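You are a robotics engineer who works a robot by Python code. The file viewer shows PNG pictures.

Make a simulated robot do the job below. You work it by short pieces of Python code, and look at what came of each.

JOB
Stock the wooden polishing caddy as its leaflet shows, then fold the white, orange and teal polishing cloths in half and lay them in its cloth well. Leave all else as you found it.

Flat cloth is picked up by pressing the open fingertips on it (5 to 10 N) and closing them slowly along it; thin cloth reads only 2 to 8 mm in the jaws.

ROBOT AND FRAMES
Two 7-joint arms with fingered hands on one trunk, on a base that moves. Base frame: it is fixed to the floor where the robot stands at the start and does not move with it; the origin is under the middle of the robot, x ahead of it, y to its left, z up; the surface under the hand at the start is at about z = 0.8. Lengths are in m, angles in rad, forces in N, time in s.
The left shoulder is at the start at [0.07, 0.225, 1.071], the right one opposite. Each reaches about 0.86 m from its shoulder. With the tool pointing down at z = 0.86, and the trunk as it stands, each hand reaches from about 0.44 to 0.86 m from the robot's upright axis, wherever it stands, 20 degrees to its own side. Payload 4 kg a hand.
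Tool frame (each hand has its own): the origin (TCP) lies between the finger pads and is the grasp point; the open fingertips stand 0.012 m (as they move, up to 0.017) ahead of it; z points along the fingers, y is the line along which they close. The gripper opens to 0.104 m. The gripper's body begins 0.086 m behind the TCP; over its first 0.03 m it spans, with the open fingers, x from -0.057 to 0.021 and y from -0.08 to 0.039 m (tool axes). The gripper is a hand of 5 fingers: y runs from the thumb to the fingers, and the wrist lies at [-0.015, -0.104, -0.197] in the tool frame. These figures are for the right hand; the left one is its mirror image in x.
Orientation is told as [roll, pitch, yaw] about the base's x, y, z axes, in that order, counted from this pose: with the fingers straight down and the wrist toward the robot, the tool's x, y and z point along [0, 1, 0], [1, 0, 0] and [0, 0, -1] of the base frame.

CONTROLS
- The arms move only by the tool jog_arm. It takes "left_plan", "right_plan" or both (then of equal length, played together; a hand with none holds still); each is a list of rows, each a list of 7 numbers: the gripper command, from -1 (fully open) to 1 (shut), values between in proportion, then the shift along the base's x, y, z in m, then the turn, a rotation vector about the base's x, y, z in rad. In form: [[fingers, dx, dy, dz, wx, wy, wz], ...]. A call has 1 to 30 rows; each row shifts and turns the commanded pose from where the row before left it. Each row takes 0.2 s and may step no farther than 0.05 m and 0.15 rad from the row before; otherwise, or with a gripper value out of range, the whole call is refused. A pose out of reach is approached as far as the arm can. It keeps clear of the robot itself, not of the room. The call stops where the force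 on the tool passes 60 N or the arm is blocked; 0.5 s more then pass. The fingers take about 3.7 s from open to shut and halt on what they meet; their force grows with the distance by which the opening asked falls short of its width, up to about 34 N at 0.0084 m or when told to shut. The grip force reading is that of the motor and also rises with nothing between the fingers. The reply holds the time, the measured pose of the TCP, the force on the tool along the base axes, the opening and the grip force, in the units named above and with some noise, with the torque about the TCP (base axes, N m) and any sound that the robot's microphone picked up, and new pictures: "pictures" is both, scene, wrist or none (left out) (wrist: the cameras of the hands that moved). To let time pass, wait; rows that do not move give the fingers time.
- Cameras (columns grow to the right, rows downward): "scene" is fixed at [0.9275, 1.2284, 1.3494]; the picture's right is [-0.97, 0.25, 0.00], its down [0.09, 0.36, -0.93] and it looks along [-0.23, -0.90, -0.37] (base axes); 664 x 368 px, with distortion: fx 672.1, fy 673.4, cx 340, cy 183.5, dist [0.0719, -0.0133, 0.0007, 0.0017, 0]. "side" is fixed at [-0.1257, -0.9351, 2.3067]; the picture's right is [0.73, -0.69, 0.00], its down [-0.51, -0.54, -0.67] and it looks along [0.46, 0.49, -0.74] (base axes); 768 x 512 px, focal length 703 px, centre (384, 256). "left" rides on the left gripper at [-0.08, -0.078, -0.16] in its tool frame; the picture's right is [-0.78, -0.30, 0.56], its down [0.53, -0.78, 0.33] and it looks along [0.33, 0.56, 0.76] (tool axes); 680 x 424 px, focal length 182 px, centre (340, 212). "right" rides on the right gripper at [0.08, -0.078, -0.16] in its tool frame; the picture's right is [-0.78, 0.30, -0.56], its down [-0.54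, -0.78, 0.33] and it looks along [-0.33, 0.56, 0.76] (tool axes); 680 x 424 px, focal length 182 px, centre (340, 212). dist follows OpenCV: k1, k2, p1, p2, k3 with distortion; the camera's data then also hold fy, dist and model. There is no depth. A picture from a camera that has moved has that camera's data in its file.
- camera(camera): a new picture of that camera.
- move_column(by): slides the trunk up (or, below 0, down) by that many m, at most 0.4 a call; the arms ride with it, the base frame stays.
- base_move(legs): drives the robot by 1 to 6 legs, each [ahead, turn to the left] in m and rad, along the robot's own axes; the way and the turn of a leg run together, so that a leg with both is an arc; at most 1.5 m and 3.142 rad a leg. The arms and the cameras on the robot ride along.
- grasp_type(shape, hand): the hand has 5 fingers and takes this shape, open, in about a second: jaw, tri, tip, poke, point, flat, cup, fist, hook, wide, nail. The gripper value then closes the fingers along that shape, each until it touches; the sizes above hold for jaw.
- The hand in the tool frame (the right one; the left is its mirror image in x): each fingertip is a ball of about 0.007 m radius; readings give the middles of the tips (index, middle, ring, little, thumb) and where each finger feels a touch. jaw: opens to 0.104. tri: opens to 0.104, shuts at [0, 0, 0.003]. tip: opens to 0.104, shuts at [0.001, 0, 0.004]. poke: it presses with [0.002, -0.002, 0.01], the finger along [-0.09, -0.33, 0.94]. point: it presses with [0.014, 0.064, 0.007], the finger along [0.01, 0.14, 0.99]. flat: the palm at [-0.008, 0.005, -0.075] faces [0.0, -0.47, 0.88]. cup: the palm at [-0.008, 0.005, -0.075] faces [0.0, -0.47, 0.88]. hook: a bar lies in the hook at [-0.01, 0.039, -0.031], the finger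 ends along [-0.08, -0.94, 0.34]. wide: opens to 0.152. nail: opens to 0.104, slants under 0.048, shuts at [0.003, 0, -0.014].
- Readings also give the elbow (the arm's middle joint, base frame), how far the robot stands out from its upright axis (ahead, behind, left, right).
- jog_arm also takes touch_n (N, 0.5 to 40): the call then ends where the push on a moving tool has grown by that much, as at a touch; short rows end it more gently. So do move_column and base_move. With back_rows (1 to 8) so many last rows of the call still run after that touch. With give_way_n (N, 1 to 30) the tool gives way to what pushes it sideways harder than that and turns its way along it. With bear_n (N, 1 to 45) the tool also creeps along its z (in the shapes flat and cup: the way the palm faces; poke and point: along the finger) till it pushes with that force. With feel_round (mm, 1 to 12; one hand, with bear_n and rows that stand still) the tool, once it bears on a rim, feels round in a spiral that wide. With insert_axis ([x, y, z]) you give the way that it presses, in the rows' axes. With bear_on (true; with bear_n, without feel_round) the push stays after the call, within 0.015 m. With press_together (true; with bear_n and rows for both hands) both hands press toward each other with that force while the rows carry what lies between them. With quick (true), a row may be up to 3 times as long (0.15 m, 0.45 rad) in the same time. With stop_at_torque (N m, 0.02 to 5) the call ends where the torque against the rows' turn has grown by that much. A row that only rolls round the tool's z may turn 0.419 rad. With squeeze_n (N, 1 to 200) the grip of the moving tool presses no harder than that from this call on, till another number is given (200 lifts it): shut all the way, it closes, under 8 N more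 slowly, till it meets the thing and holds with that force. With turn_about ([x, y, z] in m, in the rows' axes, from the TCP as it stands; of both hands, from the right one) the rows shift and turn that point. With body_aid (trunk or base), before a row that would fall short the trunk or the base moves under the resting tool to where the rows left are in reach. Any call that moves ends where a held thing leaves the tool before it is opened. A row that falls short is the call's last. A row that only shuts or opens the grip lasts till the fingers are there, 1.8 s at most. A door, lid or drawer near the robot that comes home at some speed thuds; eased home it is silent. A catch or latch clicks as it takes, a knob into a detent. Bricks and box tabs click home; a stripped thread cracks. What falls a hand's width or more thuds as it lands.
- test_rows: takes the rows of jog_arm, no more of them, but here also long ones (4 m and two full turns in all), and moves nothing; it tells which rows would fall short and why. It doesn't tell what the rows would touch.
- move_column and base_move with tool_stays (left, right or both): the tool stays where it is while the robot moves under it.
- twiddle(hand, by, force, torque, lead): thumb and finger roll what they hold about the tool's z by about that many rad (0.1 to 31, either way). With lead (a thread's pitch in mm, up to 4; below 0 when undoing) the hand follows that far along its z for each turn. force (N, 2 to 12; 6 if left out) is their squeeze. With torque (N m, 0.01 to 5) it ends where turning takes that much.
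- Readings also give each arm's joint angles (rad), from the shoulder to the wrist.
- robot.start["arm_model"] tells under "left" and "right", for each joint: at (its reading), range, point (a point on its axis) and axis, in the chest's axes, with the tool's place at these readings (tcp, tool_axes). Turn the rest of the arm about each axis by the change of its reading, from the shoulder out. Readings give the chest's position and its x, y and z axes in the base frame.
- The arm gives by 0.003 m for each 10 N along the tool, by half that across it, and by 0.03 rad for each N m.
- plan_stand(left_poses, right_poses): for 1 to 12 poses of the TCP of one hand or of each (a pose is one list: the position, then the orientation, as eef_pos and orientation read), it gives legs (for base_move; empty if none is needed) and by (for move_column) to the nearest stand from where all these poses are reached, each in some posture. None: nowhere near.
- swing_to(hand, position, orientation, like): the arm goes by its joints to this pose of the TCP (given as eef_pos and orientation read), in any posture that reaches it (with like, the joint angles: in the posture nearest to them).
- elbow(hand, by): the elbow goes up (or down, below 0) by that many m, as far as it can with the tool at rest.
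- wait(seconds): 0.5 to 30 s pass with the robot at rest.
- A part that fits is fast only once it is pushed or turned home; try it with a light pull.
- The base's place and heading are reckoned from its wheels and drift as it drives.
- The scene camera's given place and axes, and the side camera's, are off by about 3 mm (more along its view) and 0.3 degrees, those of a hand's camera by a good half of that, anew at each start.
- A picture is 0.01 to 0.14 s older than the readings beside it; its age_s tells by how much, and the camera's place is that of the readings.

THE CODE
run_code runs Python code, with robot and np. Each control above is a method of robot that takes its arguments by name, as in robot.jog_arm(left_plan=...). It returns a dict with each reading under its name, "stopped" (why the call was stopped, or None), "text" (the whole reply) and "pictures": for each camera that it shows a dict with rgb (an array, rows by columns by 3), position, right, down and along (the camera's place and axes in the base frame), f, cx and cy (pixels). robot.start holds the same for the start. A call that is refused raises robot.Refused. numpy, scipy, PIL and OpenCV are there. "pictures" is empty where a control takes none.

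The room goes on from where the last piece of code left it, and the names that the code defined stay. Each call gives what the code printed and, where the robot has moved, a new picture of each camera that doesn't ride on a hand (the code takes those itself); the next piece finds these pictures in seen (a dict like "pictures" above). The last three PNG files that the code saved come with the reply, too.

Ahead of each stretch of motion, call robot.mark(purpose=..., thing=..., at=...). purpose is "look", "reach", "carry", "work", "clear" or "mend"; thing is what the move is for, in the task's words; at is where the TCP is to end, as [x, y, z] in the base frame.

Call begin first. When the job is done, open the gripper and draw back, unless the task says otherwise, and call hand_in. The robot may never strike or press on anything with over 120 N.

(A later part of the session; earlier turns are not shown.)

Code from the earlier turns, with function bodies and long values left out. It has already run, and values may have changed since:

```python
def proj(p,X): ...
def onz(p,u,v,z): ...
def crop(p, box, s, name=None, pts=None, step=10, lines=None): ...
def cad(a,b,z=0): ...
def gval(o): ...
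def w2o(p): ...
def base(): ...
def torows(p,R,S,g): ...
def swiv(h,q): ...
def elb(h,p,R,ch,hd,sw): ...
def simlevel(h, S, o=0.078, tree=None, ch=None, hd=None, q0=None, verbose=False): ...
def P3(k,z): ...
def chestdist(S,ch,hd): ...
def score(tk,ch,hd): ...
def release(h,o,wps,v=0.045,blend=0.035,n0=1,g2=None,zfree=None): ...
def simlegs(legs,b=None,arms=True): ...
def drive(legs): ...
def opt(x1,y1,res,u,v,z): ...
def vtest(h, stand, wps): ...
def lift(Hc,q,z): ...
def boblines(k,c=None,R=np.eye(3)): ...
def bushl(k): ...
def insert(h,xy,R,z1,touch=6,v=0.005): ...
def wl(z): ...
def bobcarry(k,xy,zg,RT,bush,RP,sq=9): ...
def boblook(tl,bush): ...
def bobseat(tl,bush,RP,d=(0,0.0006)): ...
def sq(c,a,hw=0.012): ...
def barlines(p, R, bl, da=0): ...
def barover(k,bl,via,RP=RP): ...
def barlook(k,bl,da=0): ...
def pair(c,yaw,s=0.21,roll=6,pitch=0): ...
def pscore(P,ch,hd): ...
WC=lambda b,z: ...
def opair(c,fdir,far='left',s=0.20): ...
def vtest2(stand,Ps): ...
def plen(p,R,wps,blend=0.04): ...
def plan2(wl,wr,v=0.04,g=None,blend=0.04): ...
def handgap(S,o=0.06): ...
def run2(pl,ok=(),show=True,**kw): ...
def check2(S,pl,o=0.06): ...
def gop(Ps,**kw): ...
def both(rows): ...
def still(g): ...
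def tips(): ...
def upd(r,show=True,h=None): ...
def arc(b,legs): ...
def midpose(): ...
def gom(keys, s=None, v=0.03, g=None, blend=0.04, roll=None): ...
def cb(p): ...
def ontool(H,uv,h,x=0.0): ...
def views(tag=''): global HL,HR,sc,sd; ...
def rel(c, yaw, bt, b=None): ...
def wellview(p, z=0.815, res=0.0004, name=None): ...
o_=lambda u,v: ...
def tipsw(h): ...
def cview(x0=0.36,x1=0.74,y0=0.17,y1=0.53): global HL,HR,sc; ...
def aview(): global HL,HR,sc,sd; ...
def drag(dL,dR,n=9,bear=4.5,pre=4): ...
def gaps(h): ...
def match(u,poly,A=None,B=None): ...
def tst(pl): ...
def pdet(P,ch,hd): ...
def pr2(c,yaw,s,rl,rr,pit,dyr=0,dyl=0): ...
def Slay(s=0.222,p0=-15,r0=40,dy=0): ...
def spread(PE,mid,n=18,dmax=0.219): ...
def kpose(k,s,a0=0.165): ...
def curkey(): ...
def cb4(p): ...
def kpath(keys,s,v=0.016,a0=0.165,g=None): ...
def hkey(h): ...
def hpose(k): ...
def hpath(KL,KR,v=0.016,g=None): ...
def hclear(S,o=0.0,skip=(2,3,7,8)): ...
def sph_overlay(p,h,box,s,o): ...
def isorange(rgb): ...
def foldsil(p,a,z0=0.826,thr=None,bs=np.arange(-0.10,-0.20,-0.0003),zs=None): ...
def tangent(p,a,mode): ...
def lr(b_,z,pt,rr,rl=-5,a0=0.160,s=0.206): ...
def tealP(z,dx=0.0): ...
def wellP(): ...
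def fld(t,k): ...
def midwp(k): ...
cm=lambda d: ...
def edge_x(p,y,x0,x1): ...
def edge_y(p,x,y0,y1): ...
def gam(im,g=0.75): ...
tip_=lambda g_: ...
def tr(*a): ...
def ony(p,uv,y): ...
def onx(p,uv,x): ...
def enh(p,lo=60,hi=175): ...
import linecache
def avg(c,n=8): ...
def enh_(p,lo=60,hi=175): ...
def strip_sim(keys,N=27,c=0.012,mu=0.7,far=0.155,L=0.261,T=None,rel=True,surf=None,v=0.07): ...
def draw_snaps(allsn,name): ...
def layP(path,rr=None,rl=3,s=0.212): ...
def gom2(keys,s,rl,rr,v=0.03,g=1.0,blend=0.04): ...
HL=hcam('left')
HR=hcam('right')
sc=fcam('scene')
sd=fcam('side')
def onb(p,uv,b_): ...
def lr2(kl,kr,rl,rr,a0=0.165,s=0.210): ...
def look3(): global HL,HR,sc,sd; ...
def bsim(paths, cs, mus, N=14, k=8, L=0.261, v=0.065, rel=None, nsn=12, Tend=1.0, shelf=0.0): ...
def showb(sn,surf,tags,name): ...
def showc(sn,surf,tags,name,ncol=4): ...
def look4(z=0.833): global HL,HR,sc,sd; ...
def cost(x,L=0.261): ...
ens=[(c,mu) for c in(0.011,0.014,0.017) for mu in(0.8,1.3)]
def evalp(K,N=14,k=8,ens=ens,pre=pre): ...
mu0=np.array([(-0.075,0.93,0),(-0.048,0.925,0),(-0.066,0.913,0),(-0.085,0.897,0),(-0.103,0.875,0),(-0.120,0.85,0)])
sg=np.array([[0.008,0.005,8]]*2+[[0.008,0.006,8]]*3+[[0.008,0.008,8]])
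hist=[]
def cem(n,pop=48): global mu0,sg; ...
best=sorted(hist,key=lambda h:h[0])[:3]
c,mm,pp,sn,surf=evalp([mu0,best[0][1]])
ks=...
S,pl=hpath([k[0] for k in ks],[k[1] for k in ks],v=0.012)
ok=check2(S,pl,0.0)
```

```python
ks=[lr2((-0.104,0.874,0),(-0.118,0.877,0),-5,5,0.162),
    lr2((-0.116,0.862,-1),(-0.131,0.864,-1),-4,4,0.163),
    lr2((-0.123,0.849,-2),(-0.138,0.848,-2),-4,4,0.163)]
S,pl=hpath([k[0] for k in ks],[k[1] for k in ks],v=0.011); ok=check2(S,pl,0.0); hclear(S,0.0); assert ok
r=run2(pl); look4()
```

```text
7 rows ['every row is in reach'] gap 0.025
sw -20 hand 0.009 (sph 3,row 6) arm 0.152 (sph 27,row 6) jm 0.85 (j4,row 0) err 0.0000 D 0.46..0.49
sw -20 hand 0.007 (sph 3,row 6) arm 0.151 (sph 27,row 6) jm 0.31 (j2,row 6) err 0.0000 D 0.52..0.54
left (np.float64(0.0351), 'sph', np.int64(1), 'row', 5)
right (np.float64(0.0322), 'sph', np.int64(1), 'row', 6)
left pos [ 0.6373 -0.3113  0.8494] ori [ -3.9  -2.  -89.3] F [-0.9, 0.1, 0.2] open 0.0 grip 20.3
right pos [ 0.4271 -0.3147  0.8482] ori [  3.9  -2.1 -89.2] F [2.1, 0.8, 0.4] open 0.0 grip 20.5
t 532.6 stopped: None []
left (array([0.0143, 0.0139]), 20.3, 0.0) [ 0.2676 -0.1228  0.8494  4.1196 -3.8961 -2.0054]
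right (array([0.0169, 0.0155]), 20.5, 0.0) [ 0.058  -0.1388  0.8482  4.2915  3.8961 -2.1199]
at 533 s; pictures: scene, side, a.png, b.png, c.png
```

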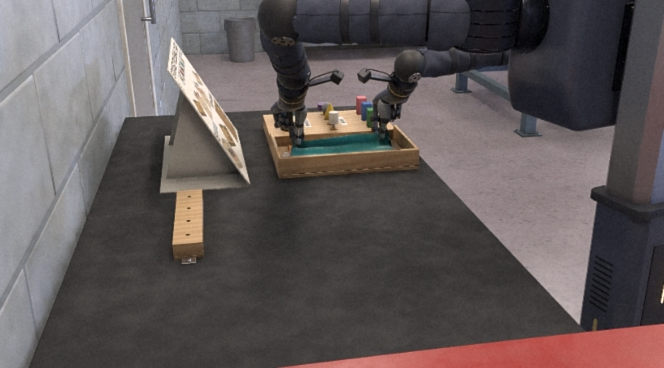

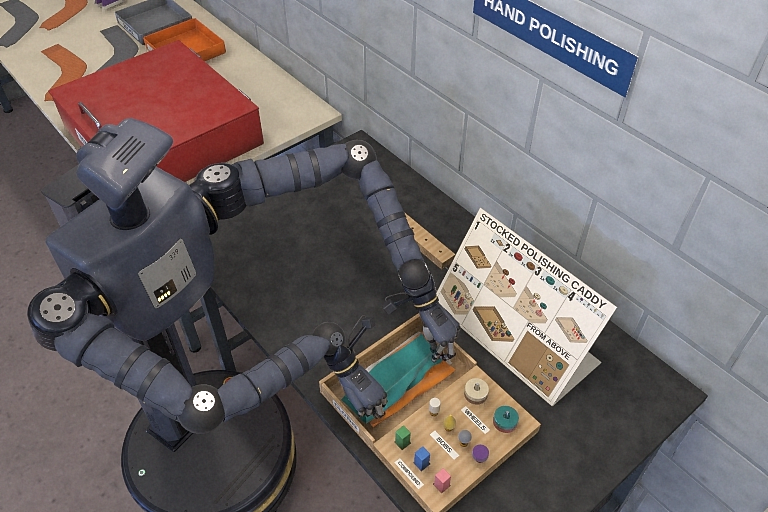

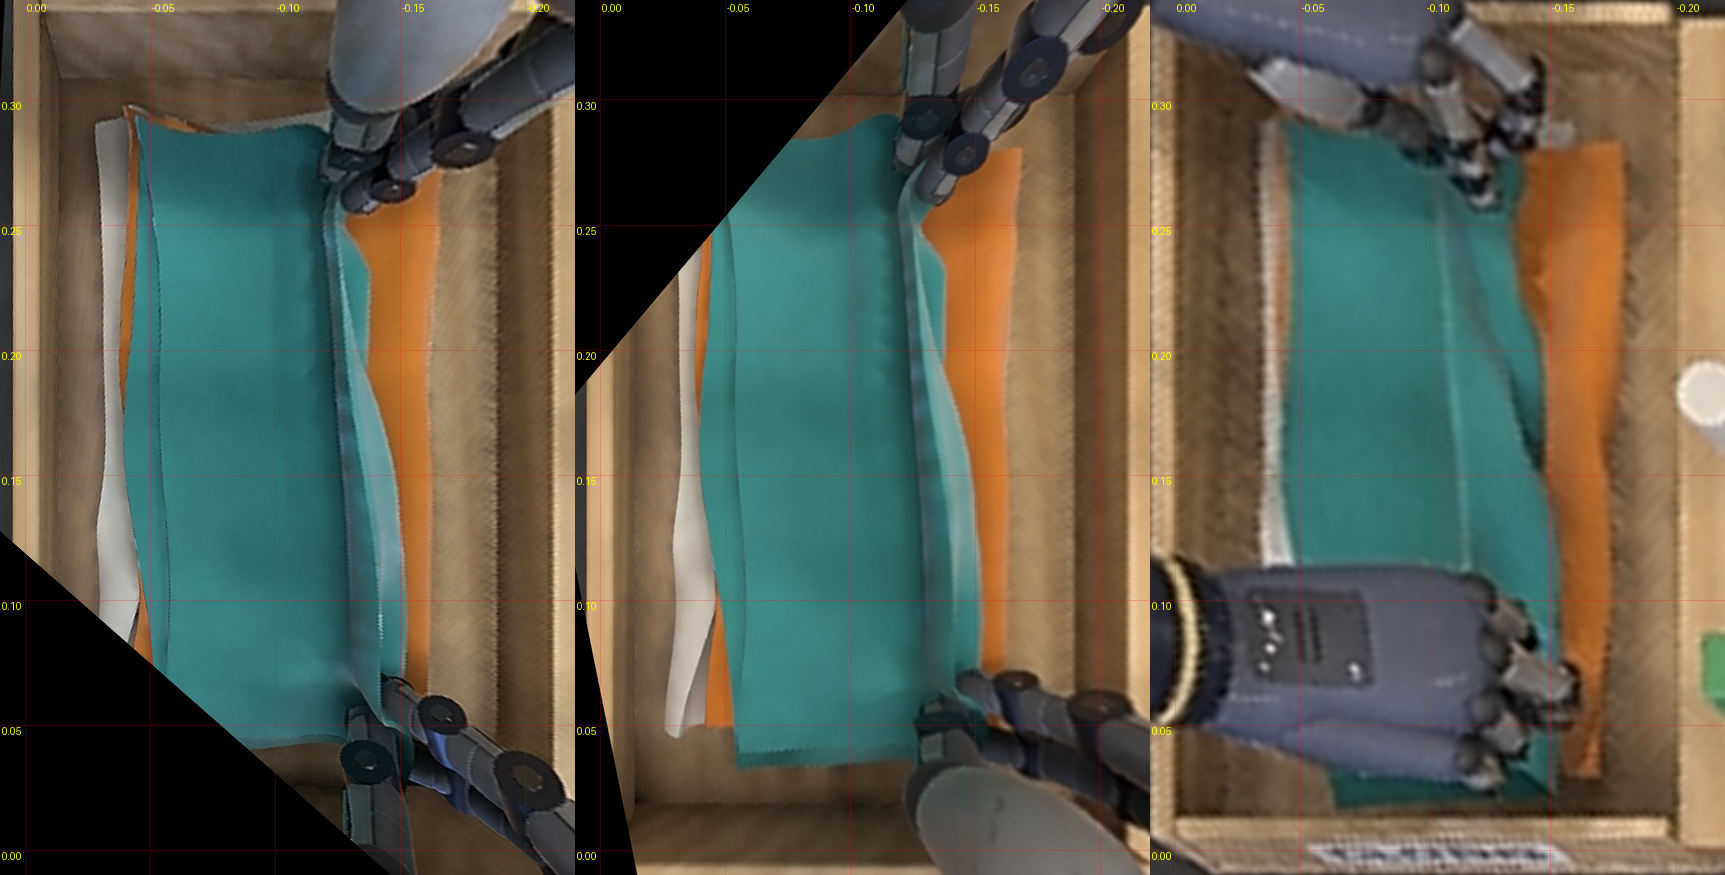

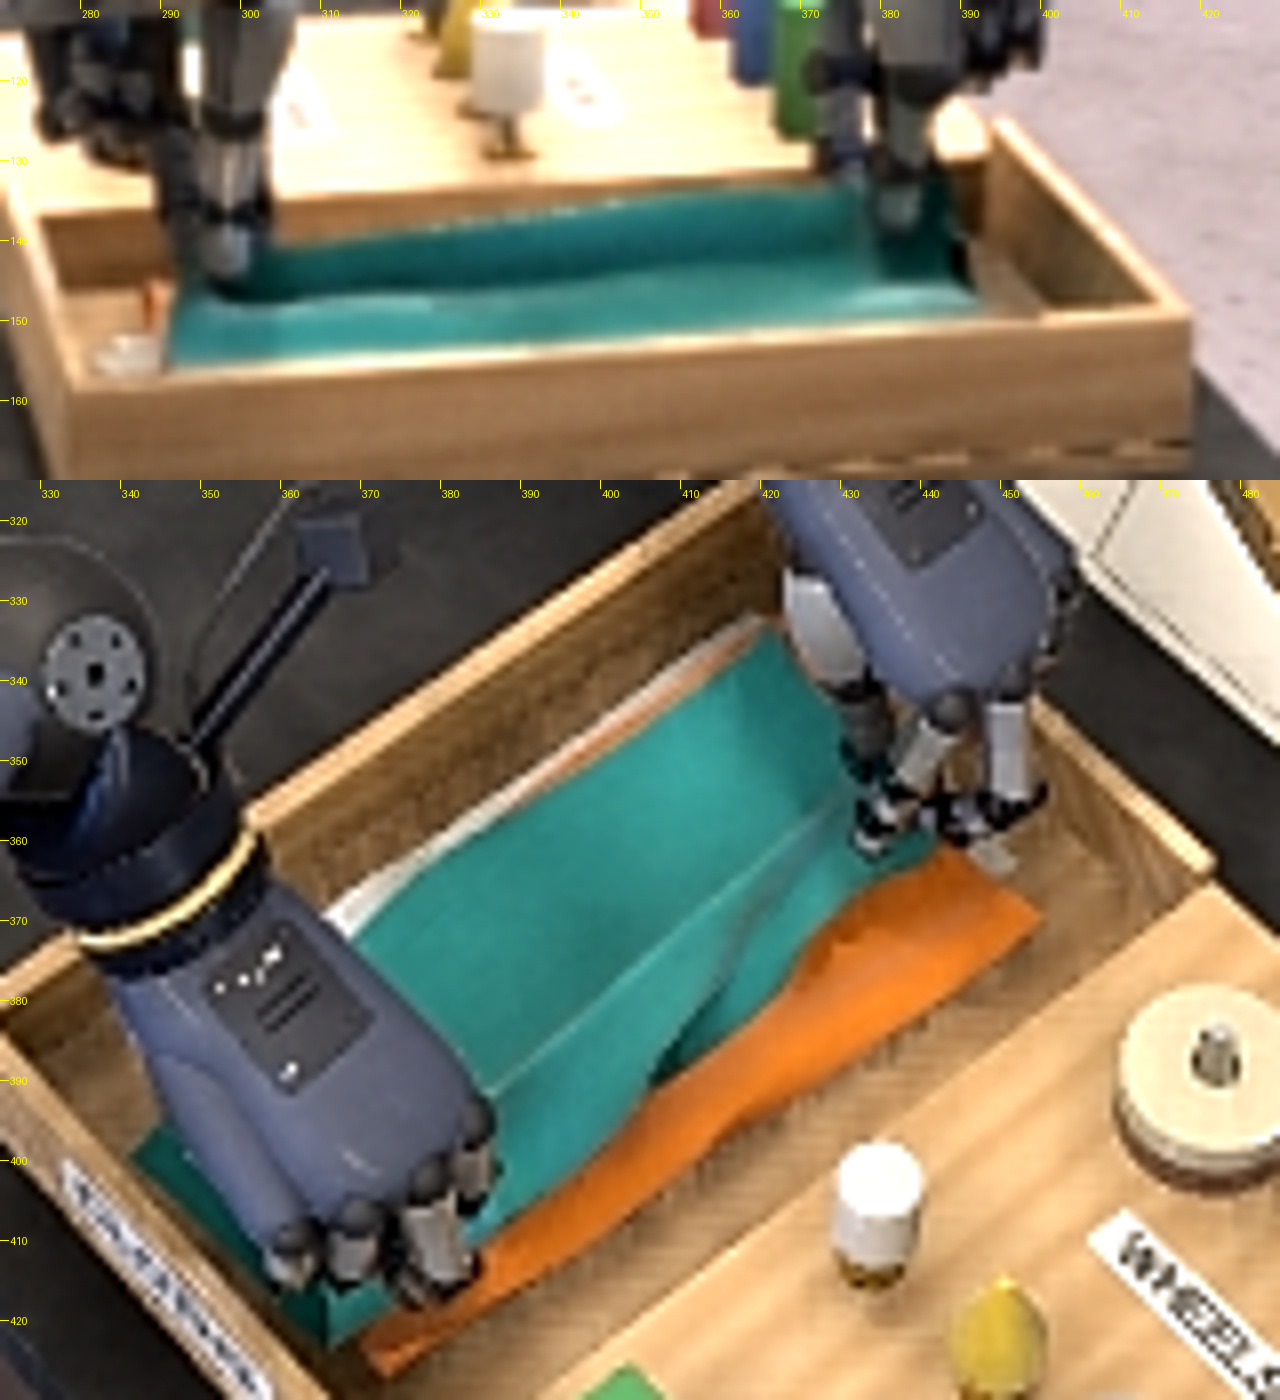

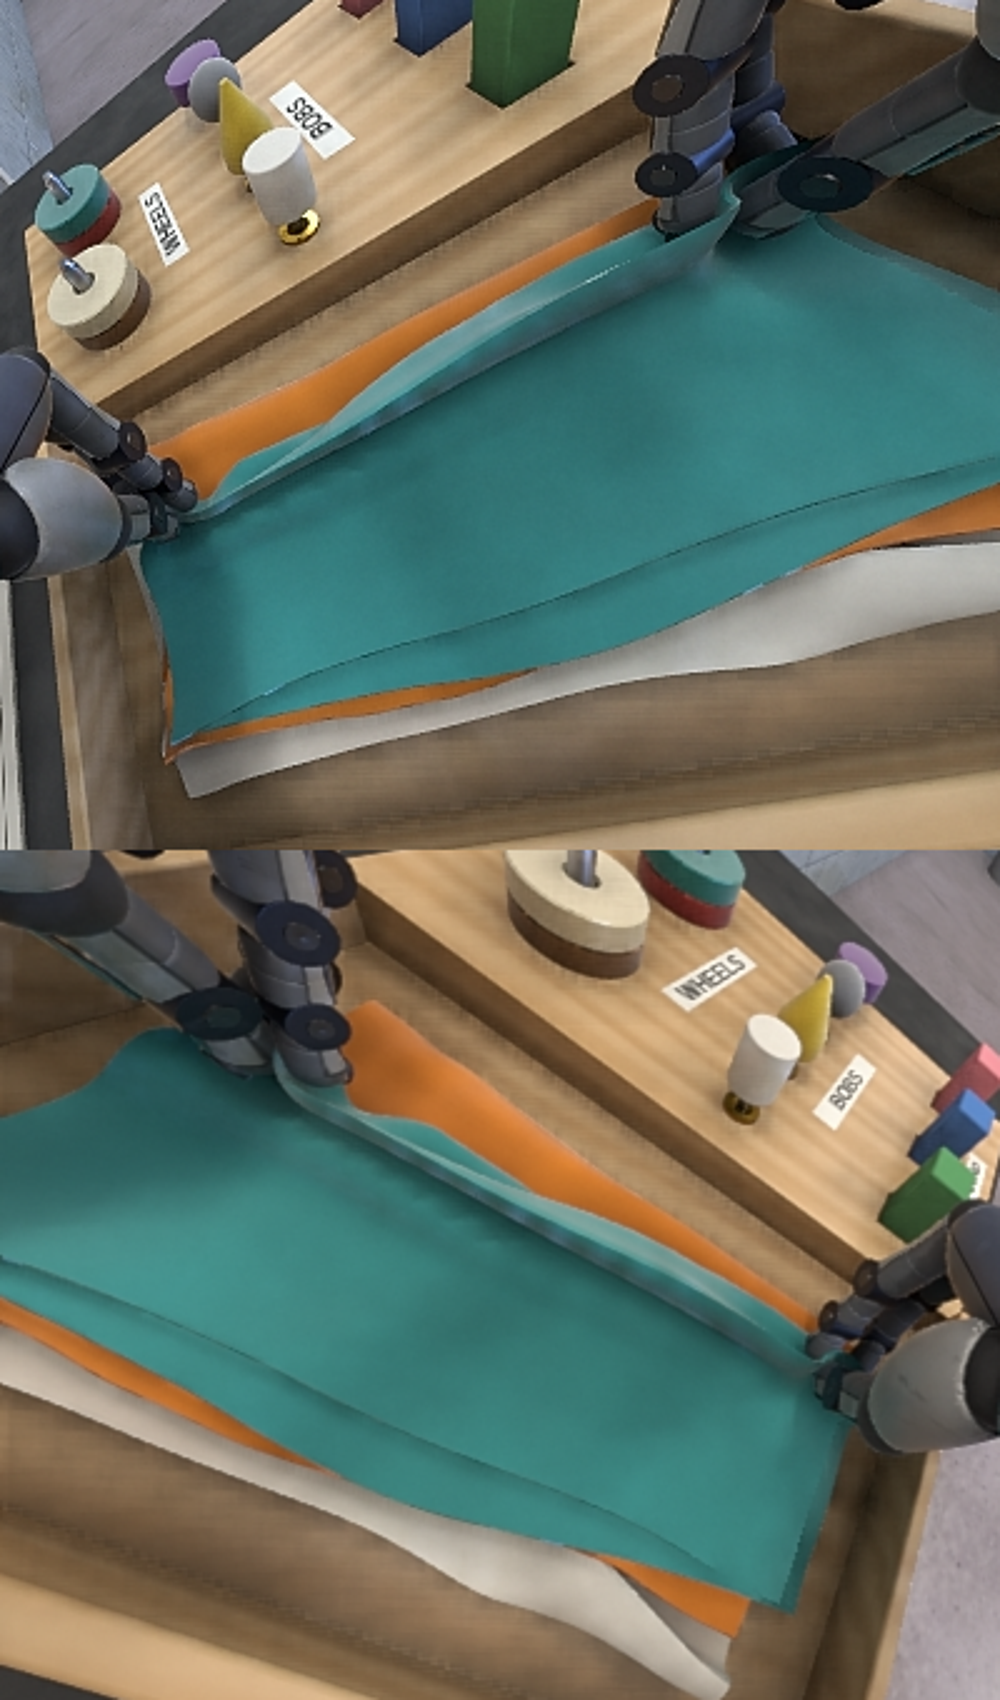

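```python
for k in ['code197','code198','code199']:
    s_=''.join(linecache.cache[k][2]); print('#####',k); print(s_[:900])
kl,kr=hkey('left'),hkey('right')
def off(k,db,z,pt,rl): return (k[0],k[1]+db,z,k[3],rl,pt)
KL=[off(kl,-0.008,0.856,-1,-4),off(kl,-0.020,0.872,1,-4),off(kl,-0.026,0.90,2,-5),off(kl,-0.018,0.96,2,-6)]
KR=[off(kr,-0.007,0.855,-1,4),off(kr,-0.016,0.872,1,4),off(kr,-0.019,0.90,2,6),off(kr,-0.008,0.96,2,8)]
S,pl=hpath(KL,KR,v=0.014,g=gval(0.022)); ok=check2(S,pl,0.022); hclear(S,0.022)
print(np.round(np.array(pl['left_plan'])[:,:4],4))
```

```text
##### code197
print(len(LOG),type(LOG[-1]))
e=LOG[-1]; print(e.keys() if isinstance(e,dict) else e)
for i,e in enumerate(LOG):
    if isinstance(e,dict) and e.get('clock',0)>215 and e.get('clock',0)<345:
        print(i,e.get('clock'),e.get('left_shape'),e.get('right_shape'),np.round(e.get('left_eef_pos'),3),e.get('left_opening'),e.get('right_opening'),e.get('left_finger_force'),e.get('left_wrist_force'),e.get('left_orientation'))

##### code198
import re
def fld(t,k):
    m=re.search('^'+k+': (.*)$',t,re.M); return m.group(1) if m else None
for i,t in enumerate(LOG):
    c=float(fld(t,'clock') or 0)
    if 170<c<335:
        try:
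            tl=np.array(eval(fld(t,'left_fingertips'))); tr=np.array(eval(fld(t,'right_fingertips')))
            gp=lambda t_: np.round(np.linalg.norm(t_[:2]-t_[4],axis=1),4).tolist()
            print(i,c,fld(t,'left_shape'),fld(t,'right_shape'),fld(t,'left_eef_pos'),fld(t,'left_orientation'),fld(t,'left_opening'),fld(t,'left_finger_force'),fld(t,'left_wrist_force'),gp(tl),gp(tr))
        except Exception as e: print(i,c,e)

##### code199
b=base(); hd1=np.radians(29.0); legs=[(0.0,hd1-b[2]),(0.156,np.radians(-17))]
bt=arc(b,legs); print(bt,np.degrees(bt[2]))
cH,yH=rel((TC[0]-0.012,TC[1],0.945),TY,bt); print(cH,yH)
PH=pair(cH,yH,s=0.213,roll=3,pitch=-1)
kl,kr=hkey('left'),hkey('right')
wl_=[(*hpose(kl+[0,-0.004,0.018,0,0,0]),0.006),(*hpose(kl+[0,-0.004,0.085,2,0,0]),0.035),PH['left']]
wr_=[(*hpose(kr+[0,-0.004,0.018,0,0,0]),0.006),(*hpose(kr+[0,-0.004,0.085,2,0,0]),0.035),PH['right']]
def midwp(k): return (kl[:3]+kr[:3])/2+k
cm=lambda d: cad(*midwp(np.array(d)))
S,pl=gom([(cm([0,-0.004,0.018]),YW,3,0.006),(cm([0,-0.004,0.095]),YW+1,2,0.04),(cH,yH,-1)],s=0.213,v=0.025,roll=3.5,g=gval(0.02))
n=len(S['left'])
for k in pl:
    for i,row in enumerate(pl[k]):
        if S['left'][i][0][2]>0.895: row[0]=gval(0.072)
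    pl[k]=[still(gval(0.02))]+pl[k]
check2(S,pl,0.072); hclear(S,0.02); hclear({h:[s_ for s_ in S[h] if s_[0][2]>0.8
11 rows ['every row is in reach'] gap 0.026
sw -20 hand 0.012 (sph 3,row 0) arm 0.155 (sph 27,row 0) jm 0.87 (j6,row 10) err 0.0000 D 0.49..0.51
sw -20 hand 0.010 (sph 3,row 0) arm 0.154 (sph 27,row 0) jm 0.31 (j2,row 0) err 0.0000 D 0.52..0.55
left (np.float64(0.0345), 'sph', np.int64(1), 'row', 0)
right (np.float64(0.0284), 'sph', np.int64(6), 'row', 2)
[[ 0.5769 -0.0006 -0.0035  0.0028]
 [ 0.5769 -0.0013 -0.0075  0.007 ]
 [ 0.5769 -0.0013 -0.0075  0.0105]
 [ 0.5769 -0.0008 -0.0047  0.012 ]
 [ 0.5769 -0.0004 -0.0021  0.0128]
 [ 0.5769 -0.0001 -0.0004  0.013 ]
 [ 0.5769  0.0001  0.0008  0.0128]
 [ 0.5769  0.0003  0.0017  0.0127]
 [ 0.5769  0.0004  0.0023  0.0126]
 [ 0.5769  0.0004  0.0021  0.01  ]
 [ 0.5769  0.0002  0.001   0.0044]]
at 533 s; pictures: scene, side
```

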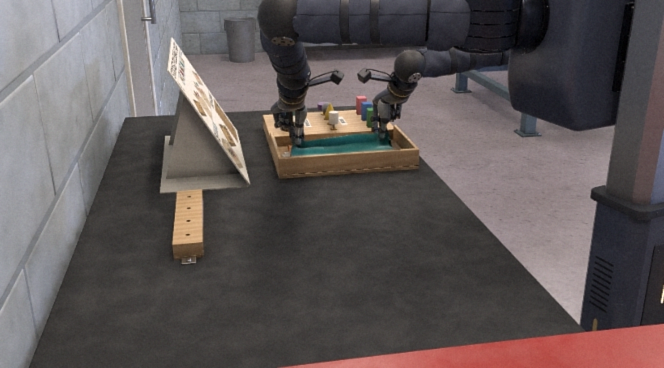

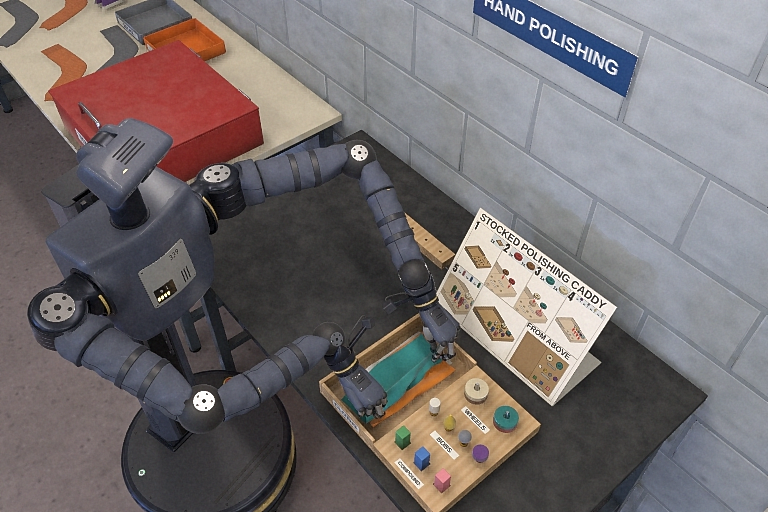

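```python
for k in pl: pl[k]=[still(gval(0.022))]+pl[k]
robot.mark(purpose="clear",thing="teal polishing cloth",at=[float(v) for v in w2o(S['left'][-1][0])])
r=run2(pl,ok=('held thing',)); look4()
```

```text
left pos [ 0.6367 -0.3294  0.9603] ori [ -5.7   2.1 -89.8] F [-1.2, -0.6, 0.4] open 0.0232 grip 0.0
right pos [ 0.4268 -0.3227  0.9601] ori [  8.    1.7 -89. ] F [0.7, 0.7, -0.8] open 0.021 grip 0.1
t 536.3 stopped: None []
left (array([0.0375, 0.0381]), 0.0, 0.0232) [ 0.2681 -0.1409  0.9603  3.6613 -5.6723  2.1199]
right (array([0.0393, 0.0397]), 0.1, 0.021) [ 0.0581 -0.1469  0.9601  4.4061  8.0214  1.7189]
at 536 s; pictures: scene, side, a.png, b.png, c.png
```

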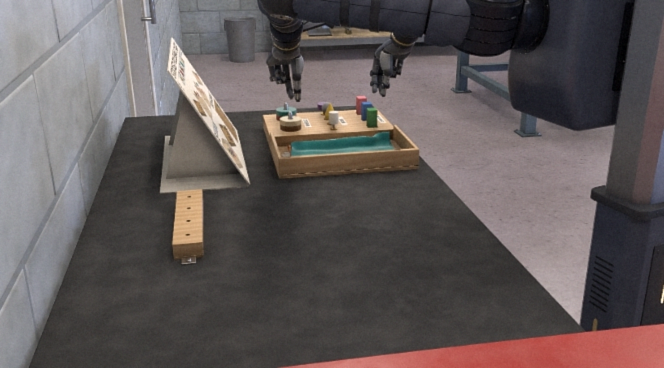

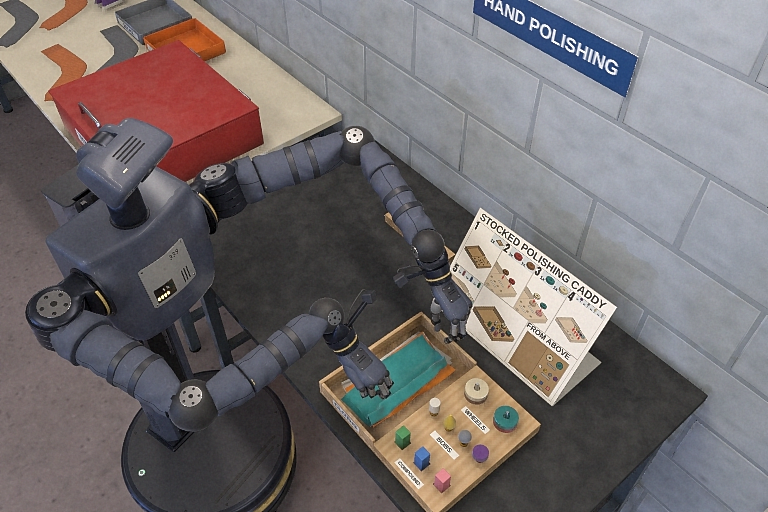

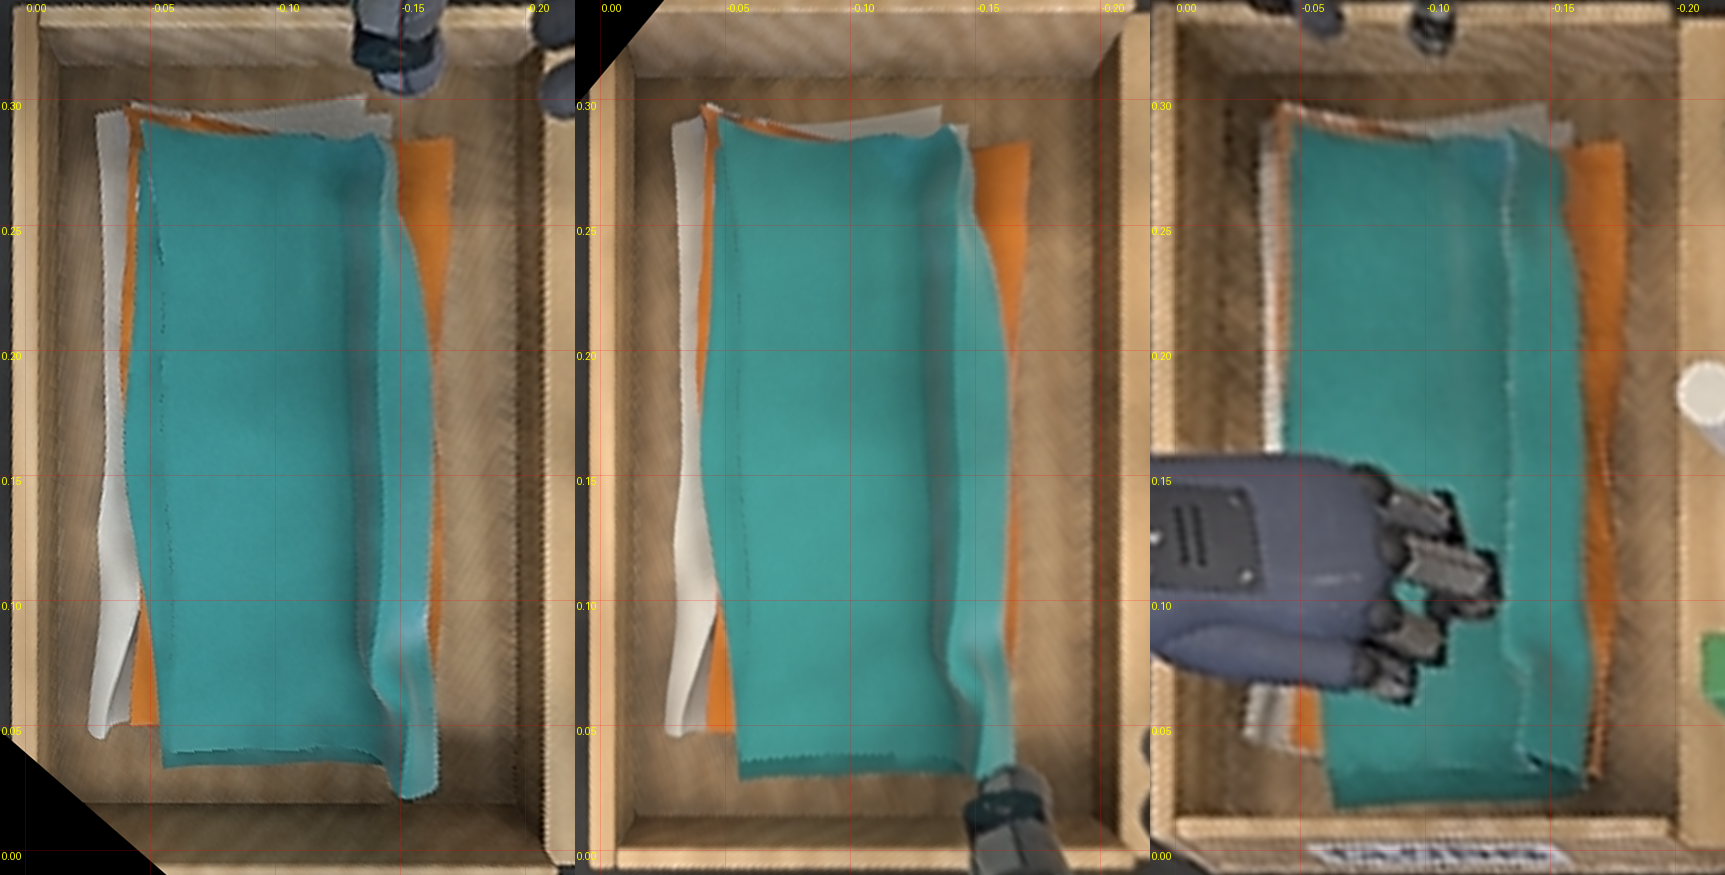

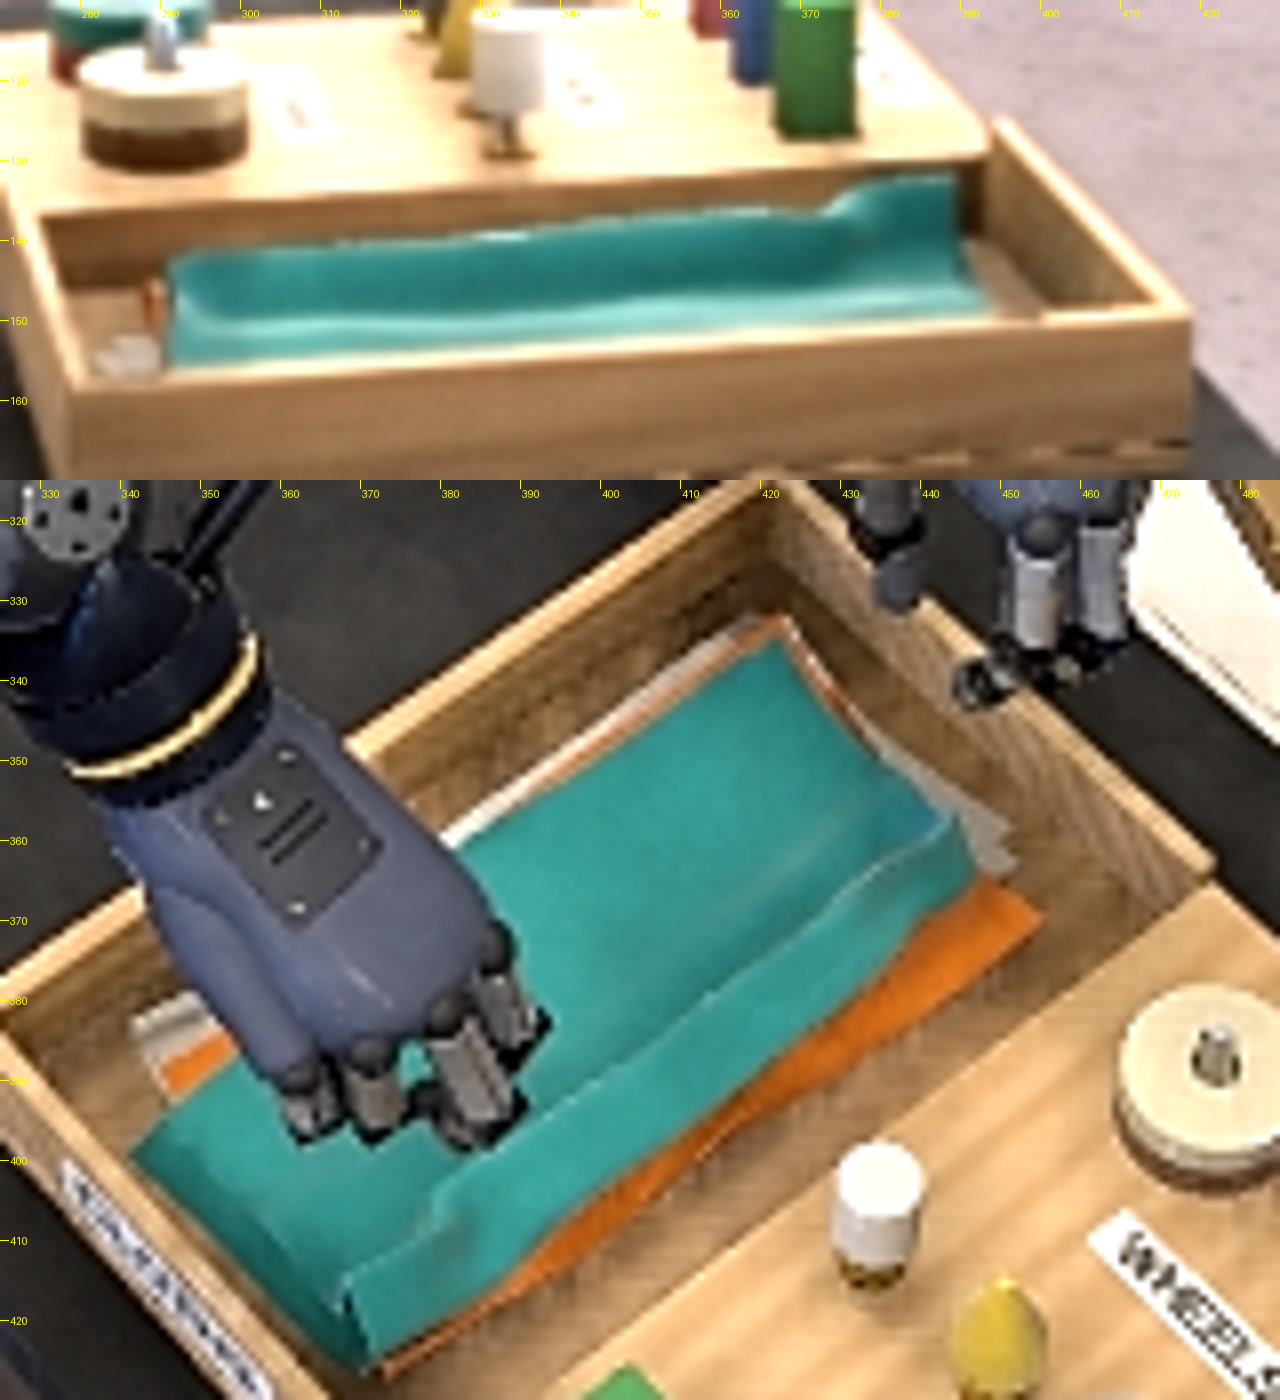

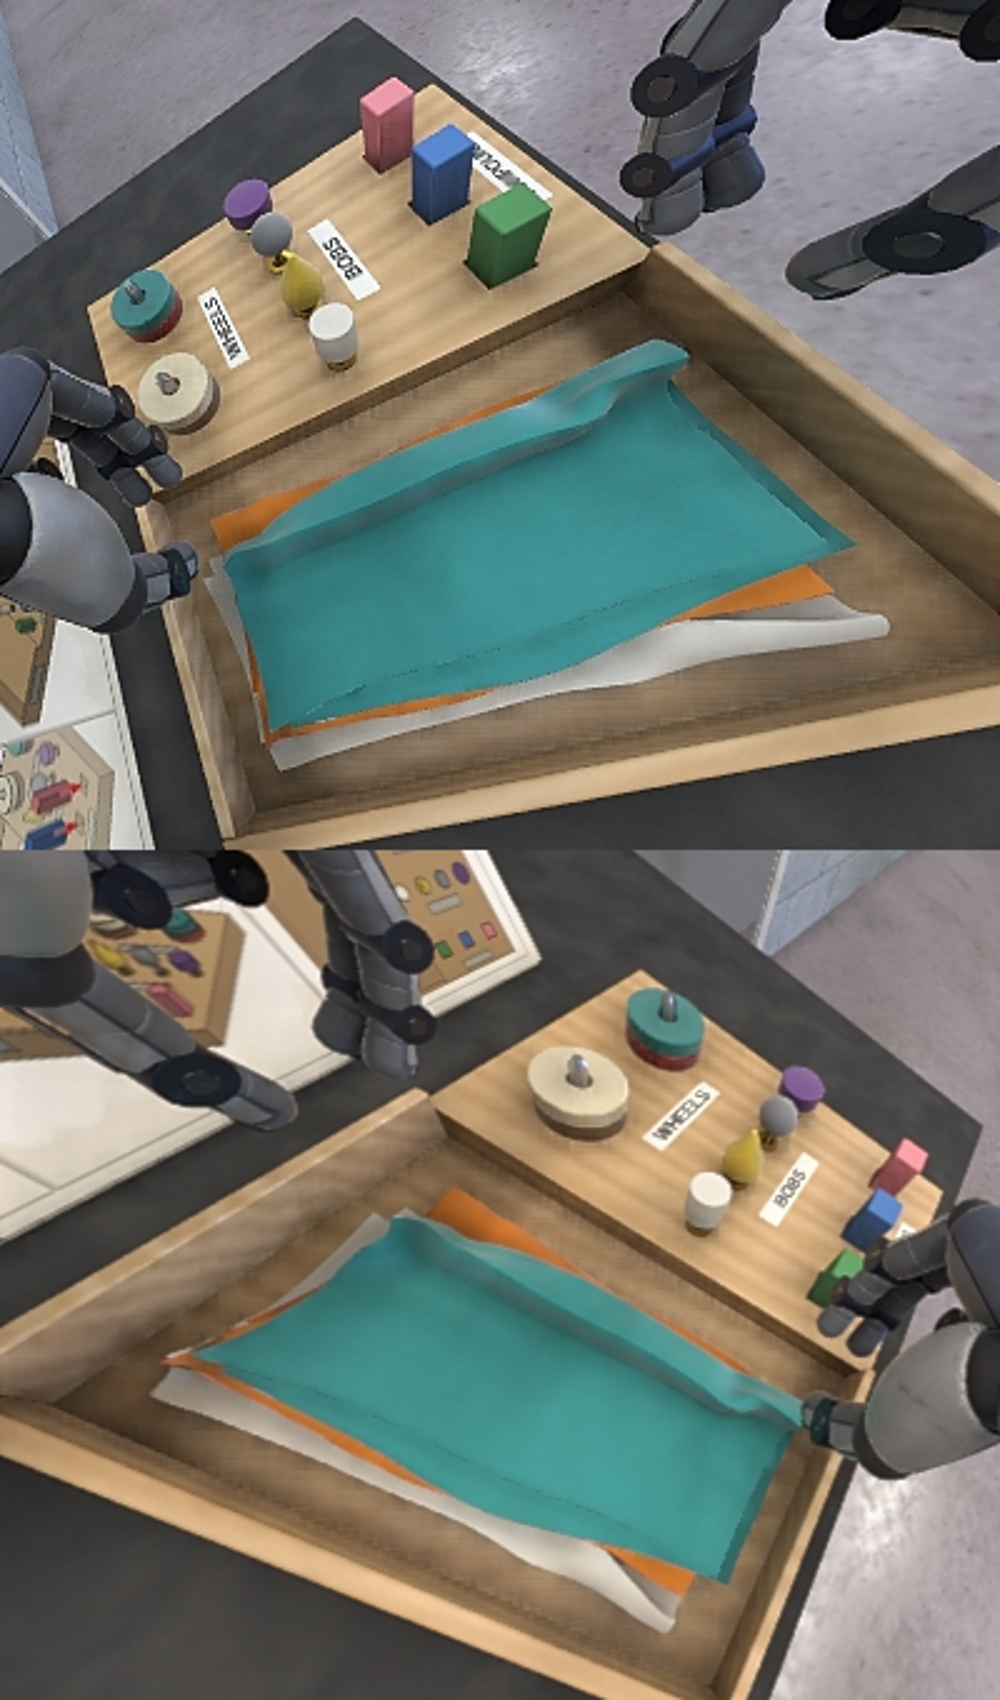

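```python
# crest line: silhouette in the scene camera against the bright line in the side camera
def crest_pts(sc_line,sd_line):
    out=[]
    sl=np.array(sc_line,float); 
    for uv in sd_line:
        best=None
        for z in np.arange(0.825,0.875,0.0005):
            q=np.array(onz(sd,uv[0],uv[1],z)).ravel(); u,v=proj(sc,q)[0]; e=abs(v-np.interp(u,sl[:,0],sl[:,1]))
            if best is None or e<best[0]: best=(e,cb(q).tolist())
        out.append(best[1])
    return out
scl=[(291,142.5),(296,141),(315,140),(335,139),(350,137),(365,136),(374,136),(379,132.7),(389,131.7)]
print(crest_pts(scl,[(443.5,357),(432,365.5),(418,377),(400,390.5),(381,402.5),(376,409),(368,414)]))
for uv in[(447,364.5),(438,371.5),(428,382),(410,395.5),(390,412),(372,424.5)]: print(uv,[cb(np.array(onz(sd,uv[0],uv[1],z)).ravel()).tolist() for z in(0.828,0.836)])
crop(enh_(sd,20,170),(335,385,395,435),18,'a.png',step=10); crop(HL,(480,150,580,230),12,'b.png',step=10); crop(HR,(130,160,230,240),12,'c.png',step=10)
```

```text
[[0.281, -0.137, 0.843], [0.242, -0.138, 0.845], [0.194, -0.14, 0.844], [0.135, -0.141, 0.846], [0.08, -0.137, 0.846], [0.058, -0.145, 0.851], [0.035, -0.144, 0.853]]
(447, 364.5) [[0.28, -0.152, 0.828], [0.276, -0.155, 0.836]]
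(438, 371.5) [[0.249, -0.152, 0.828], [0.245, -0.156, 0.836]]
(428, 382) [[0.21, -0.159, 0.828], [0.207, -0.162, 0.836]]
(410, 395.5) [[0.152, -0.159, 0.828], [0.149, -0.162, 0.836]]
(390, 412) [[0.086, -0.162, 0.828], [0.083, -0.165, 0.836]]
(372, 424.5) [[0.033, -0.16, 0.828], [0.031, -0.163, 0.836]]
at 536 s; pictures: a.png, b.png, c.png
```

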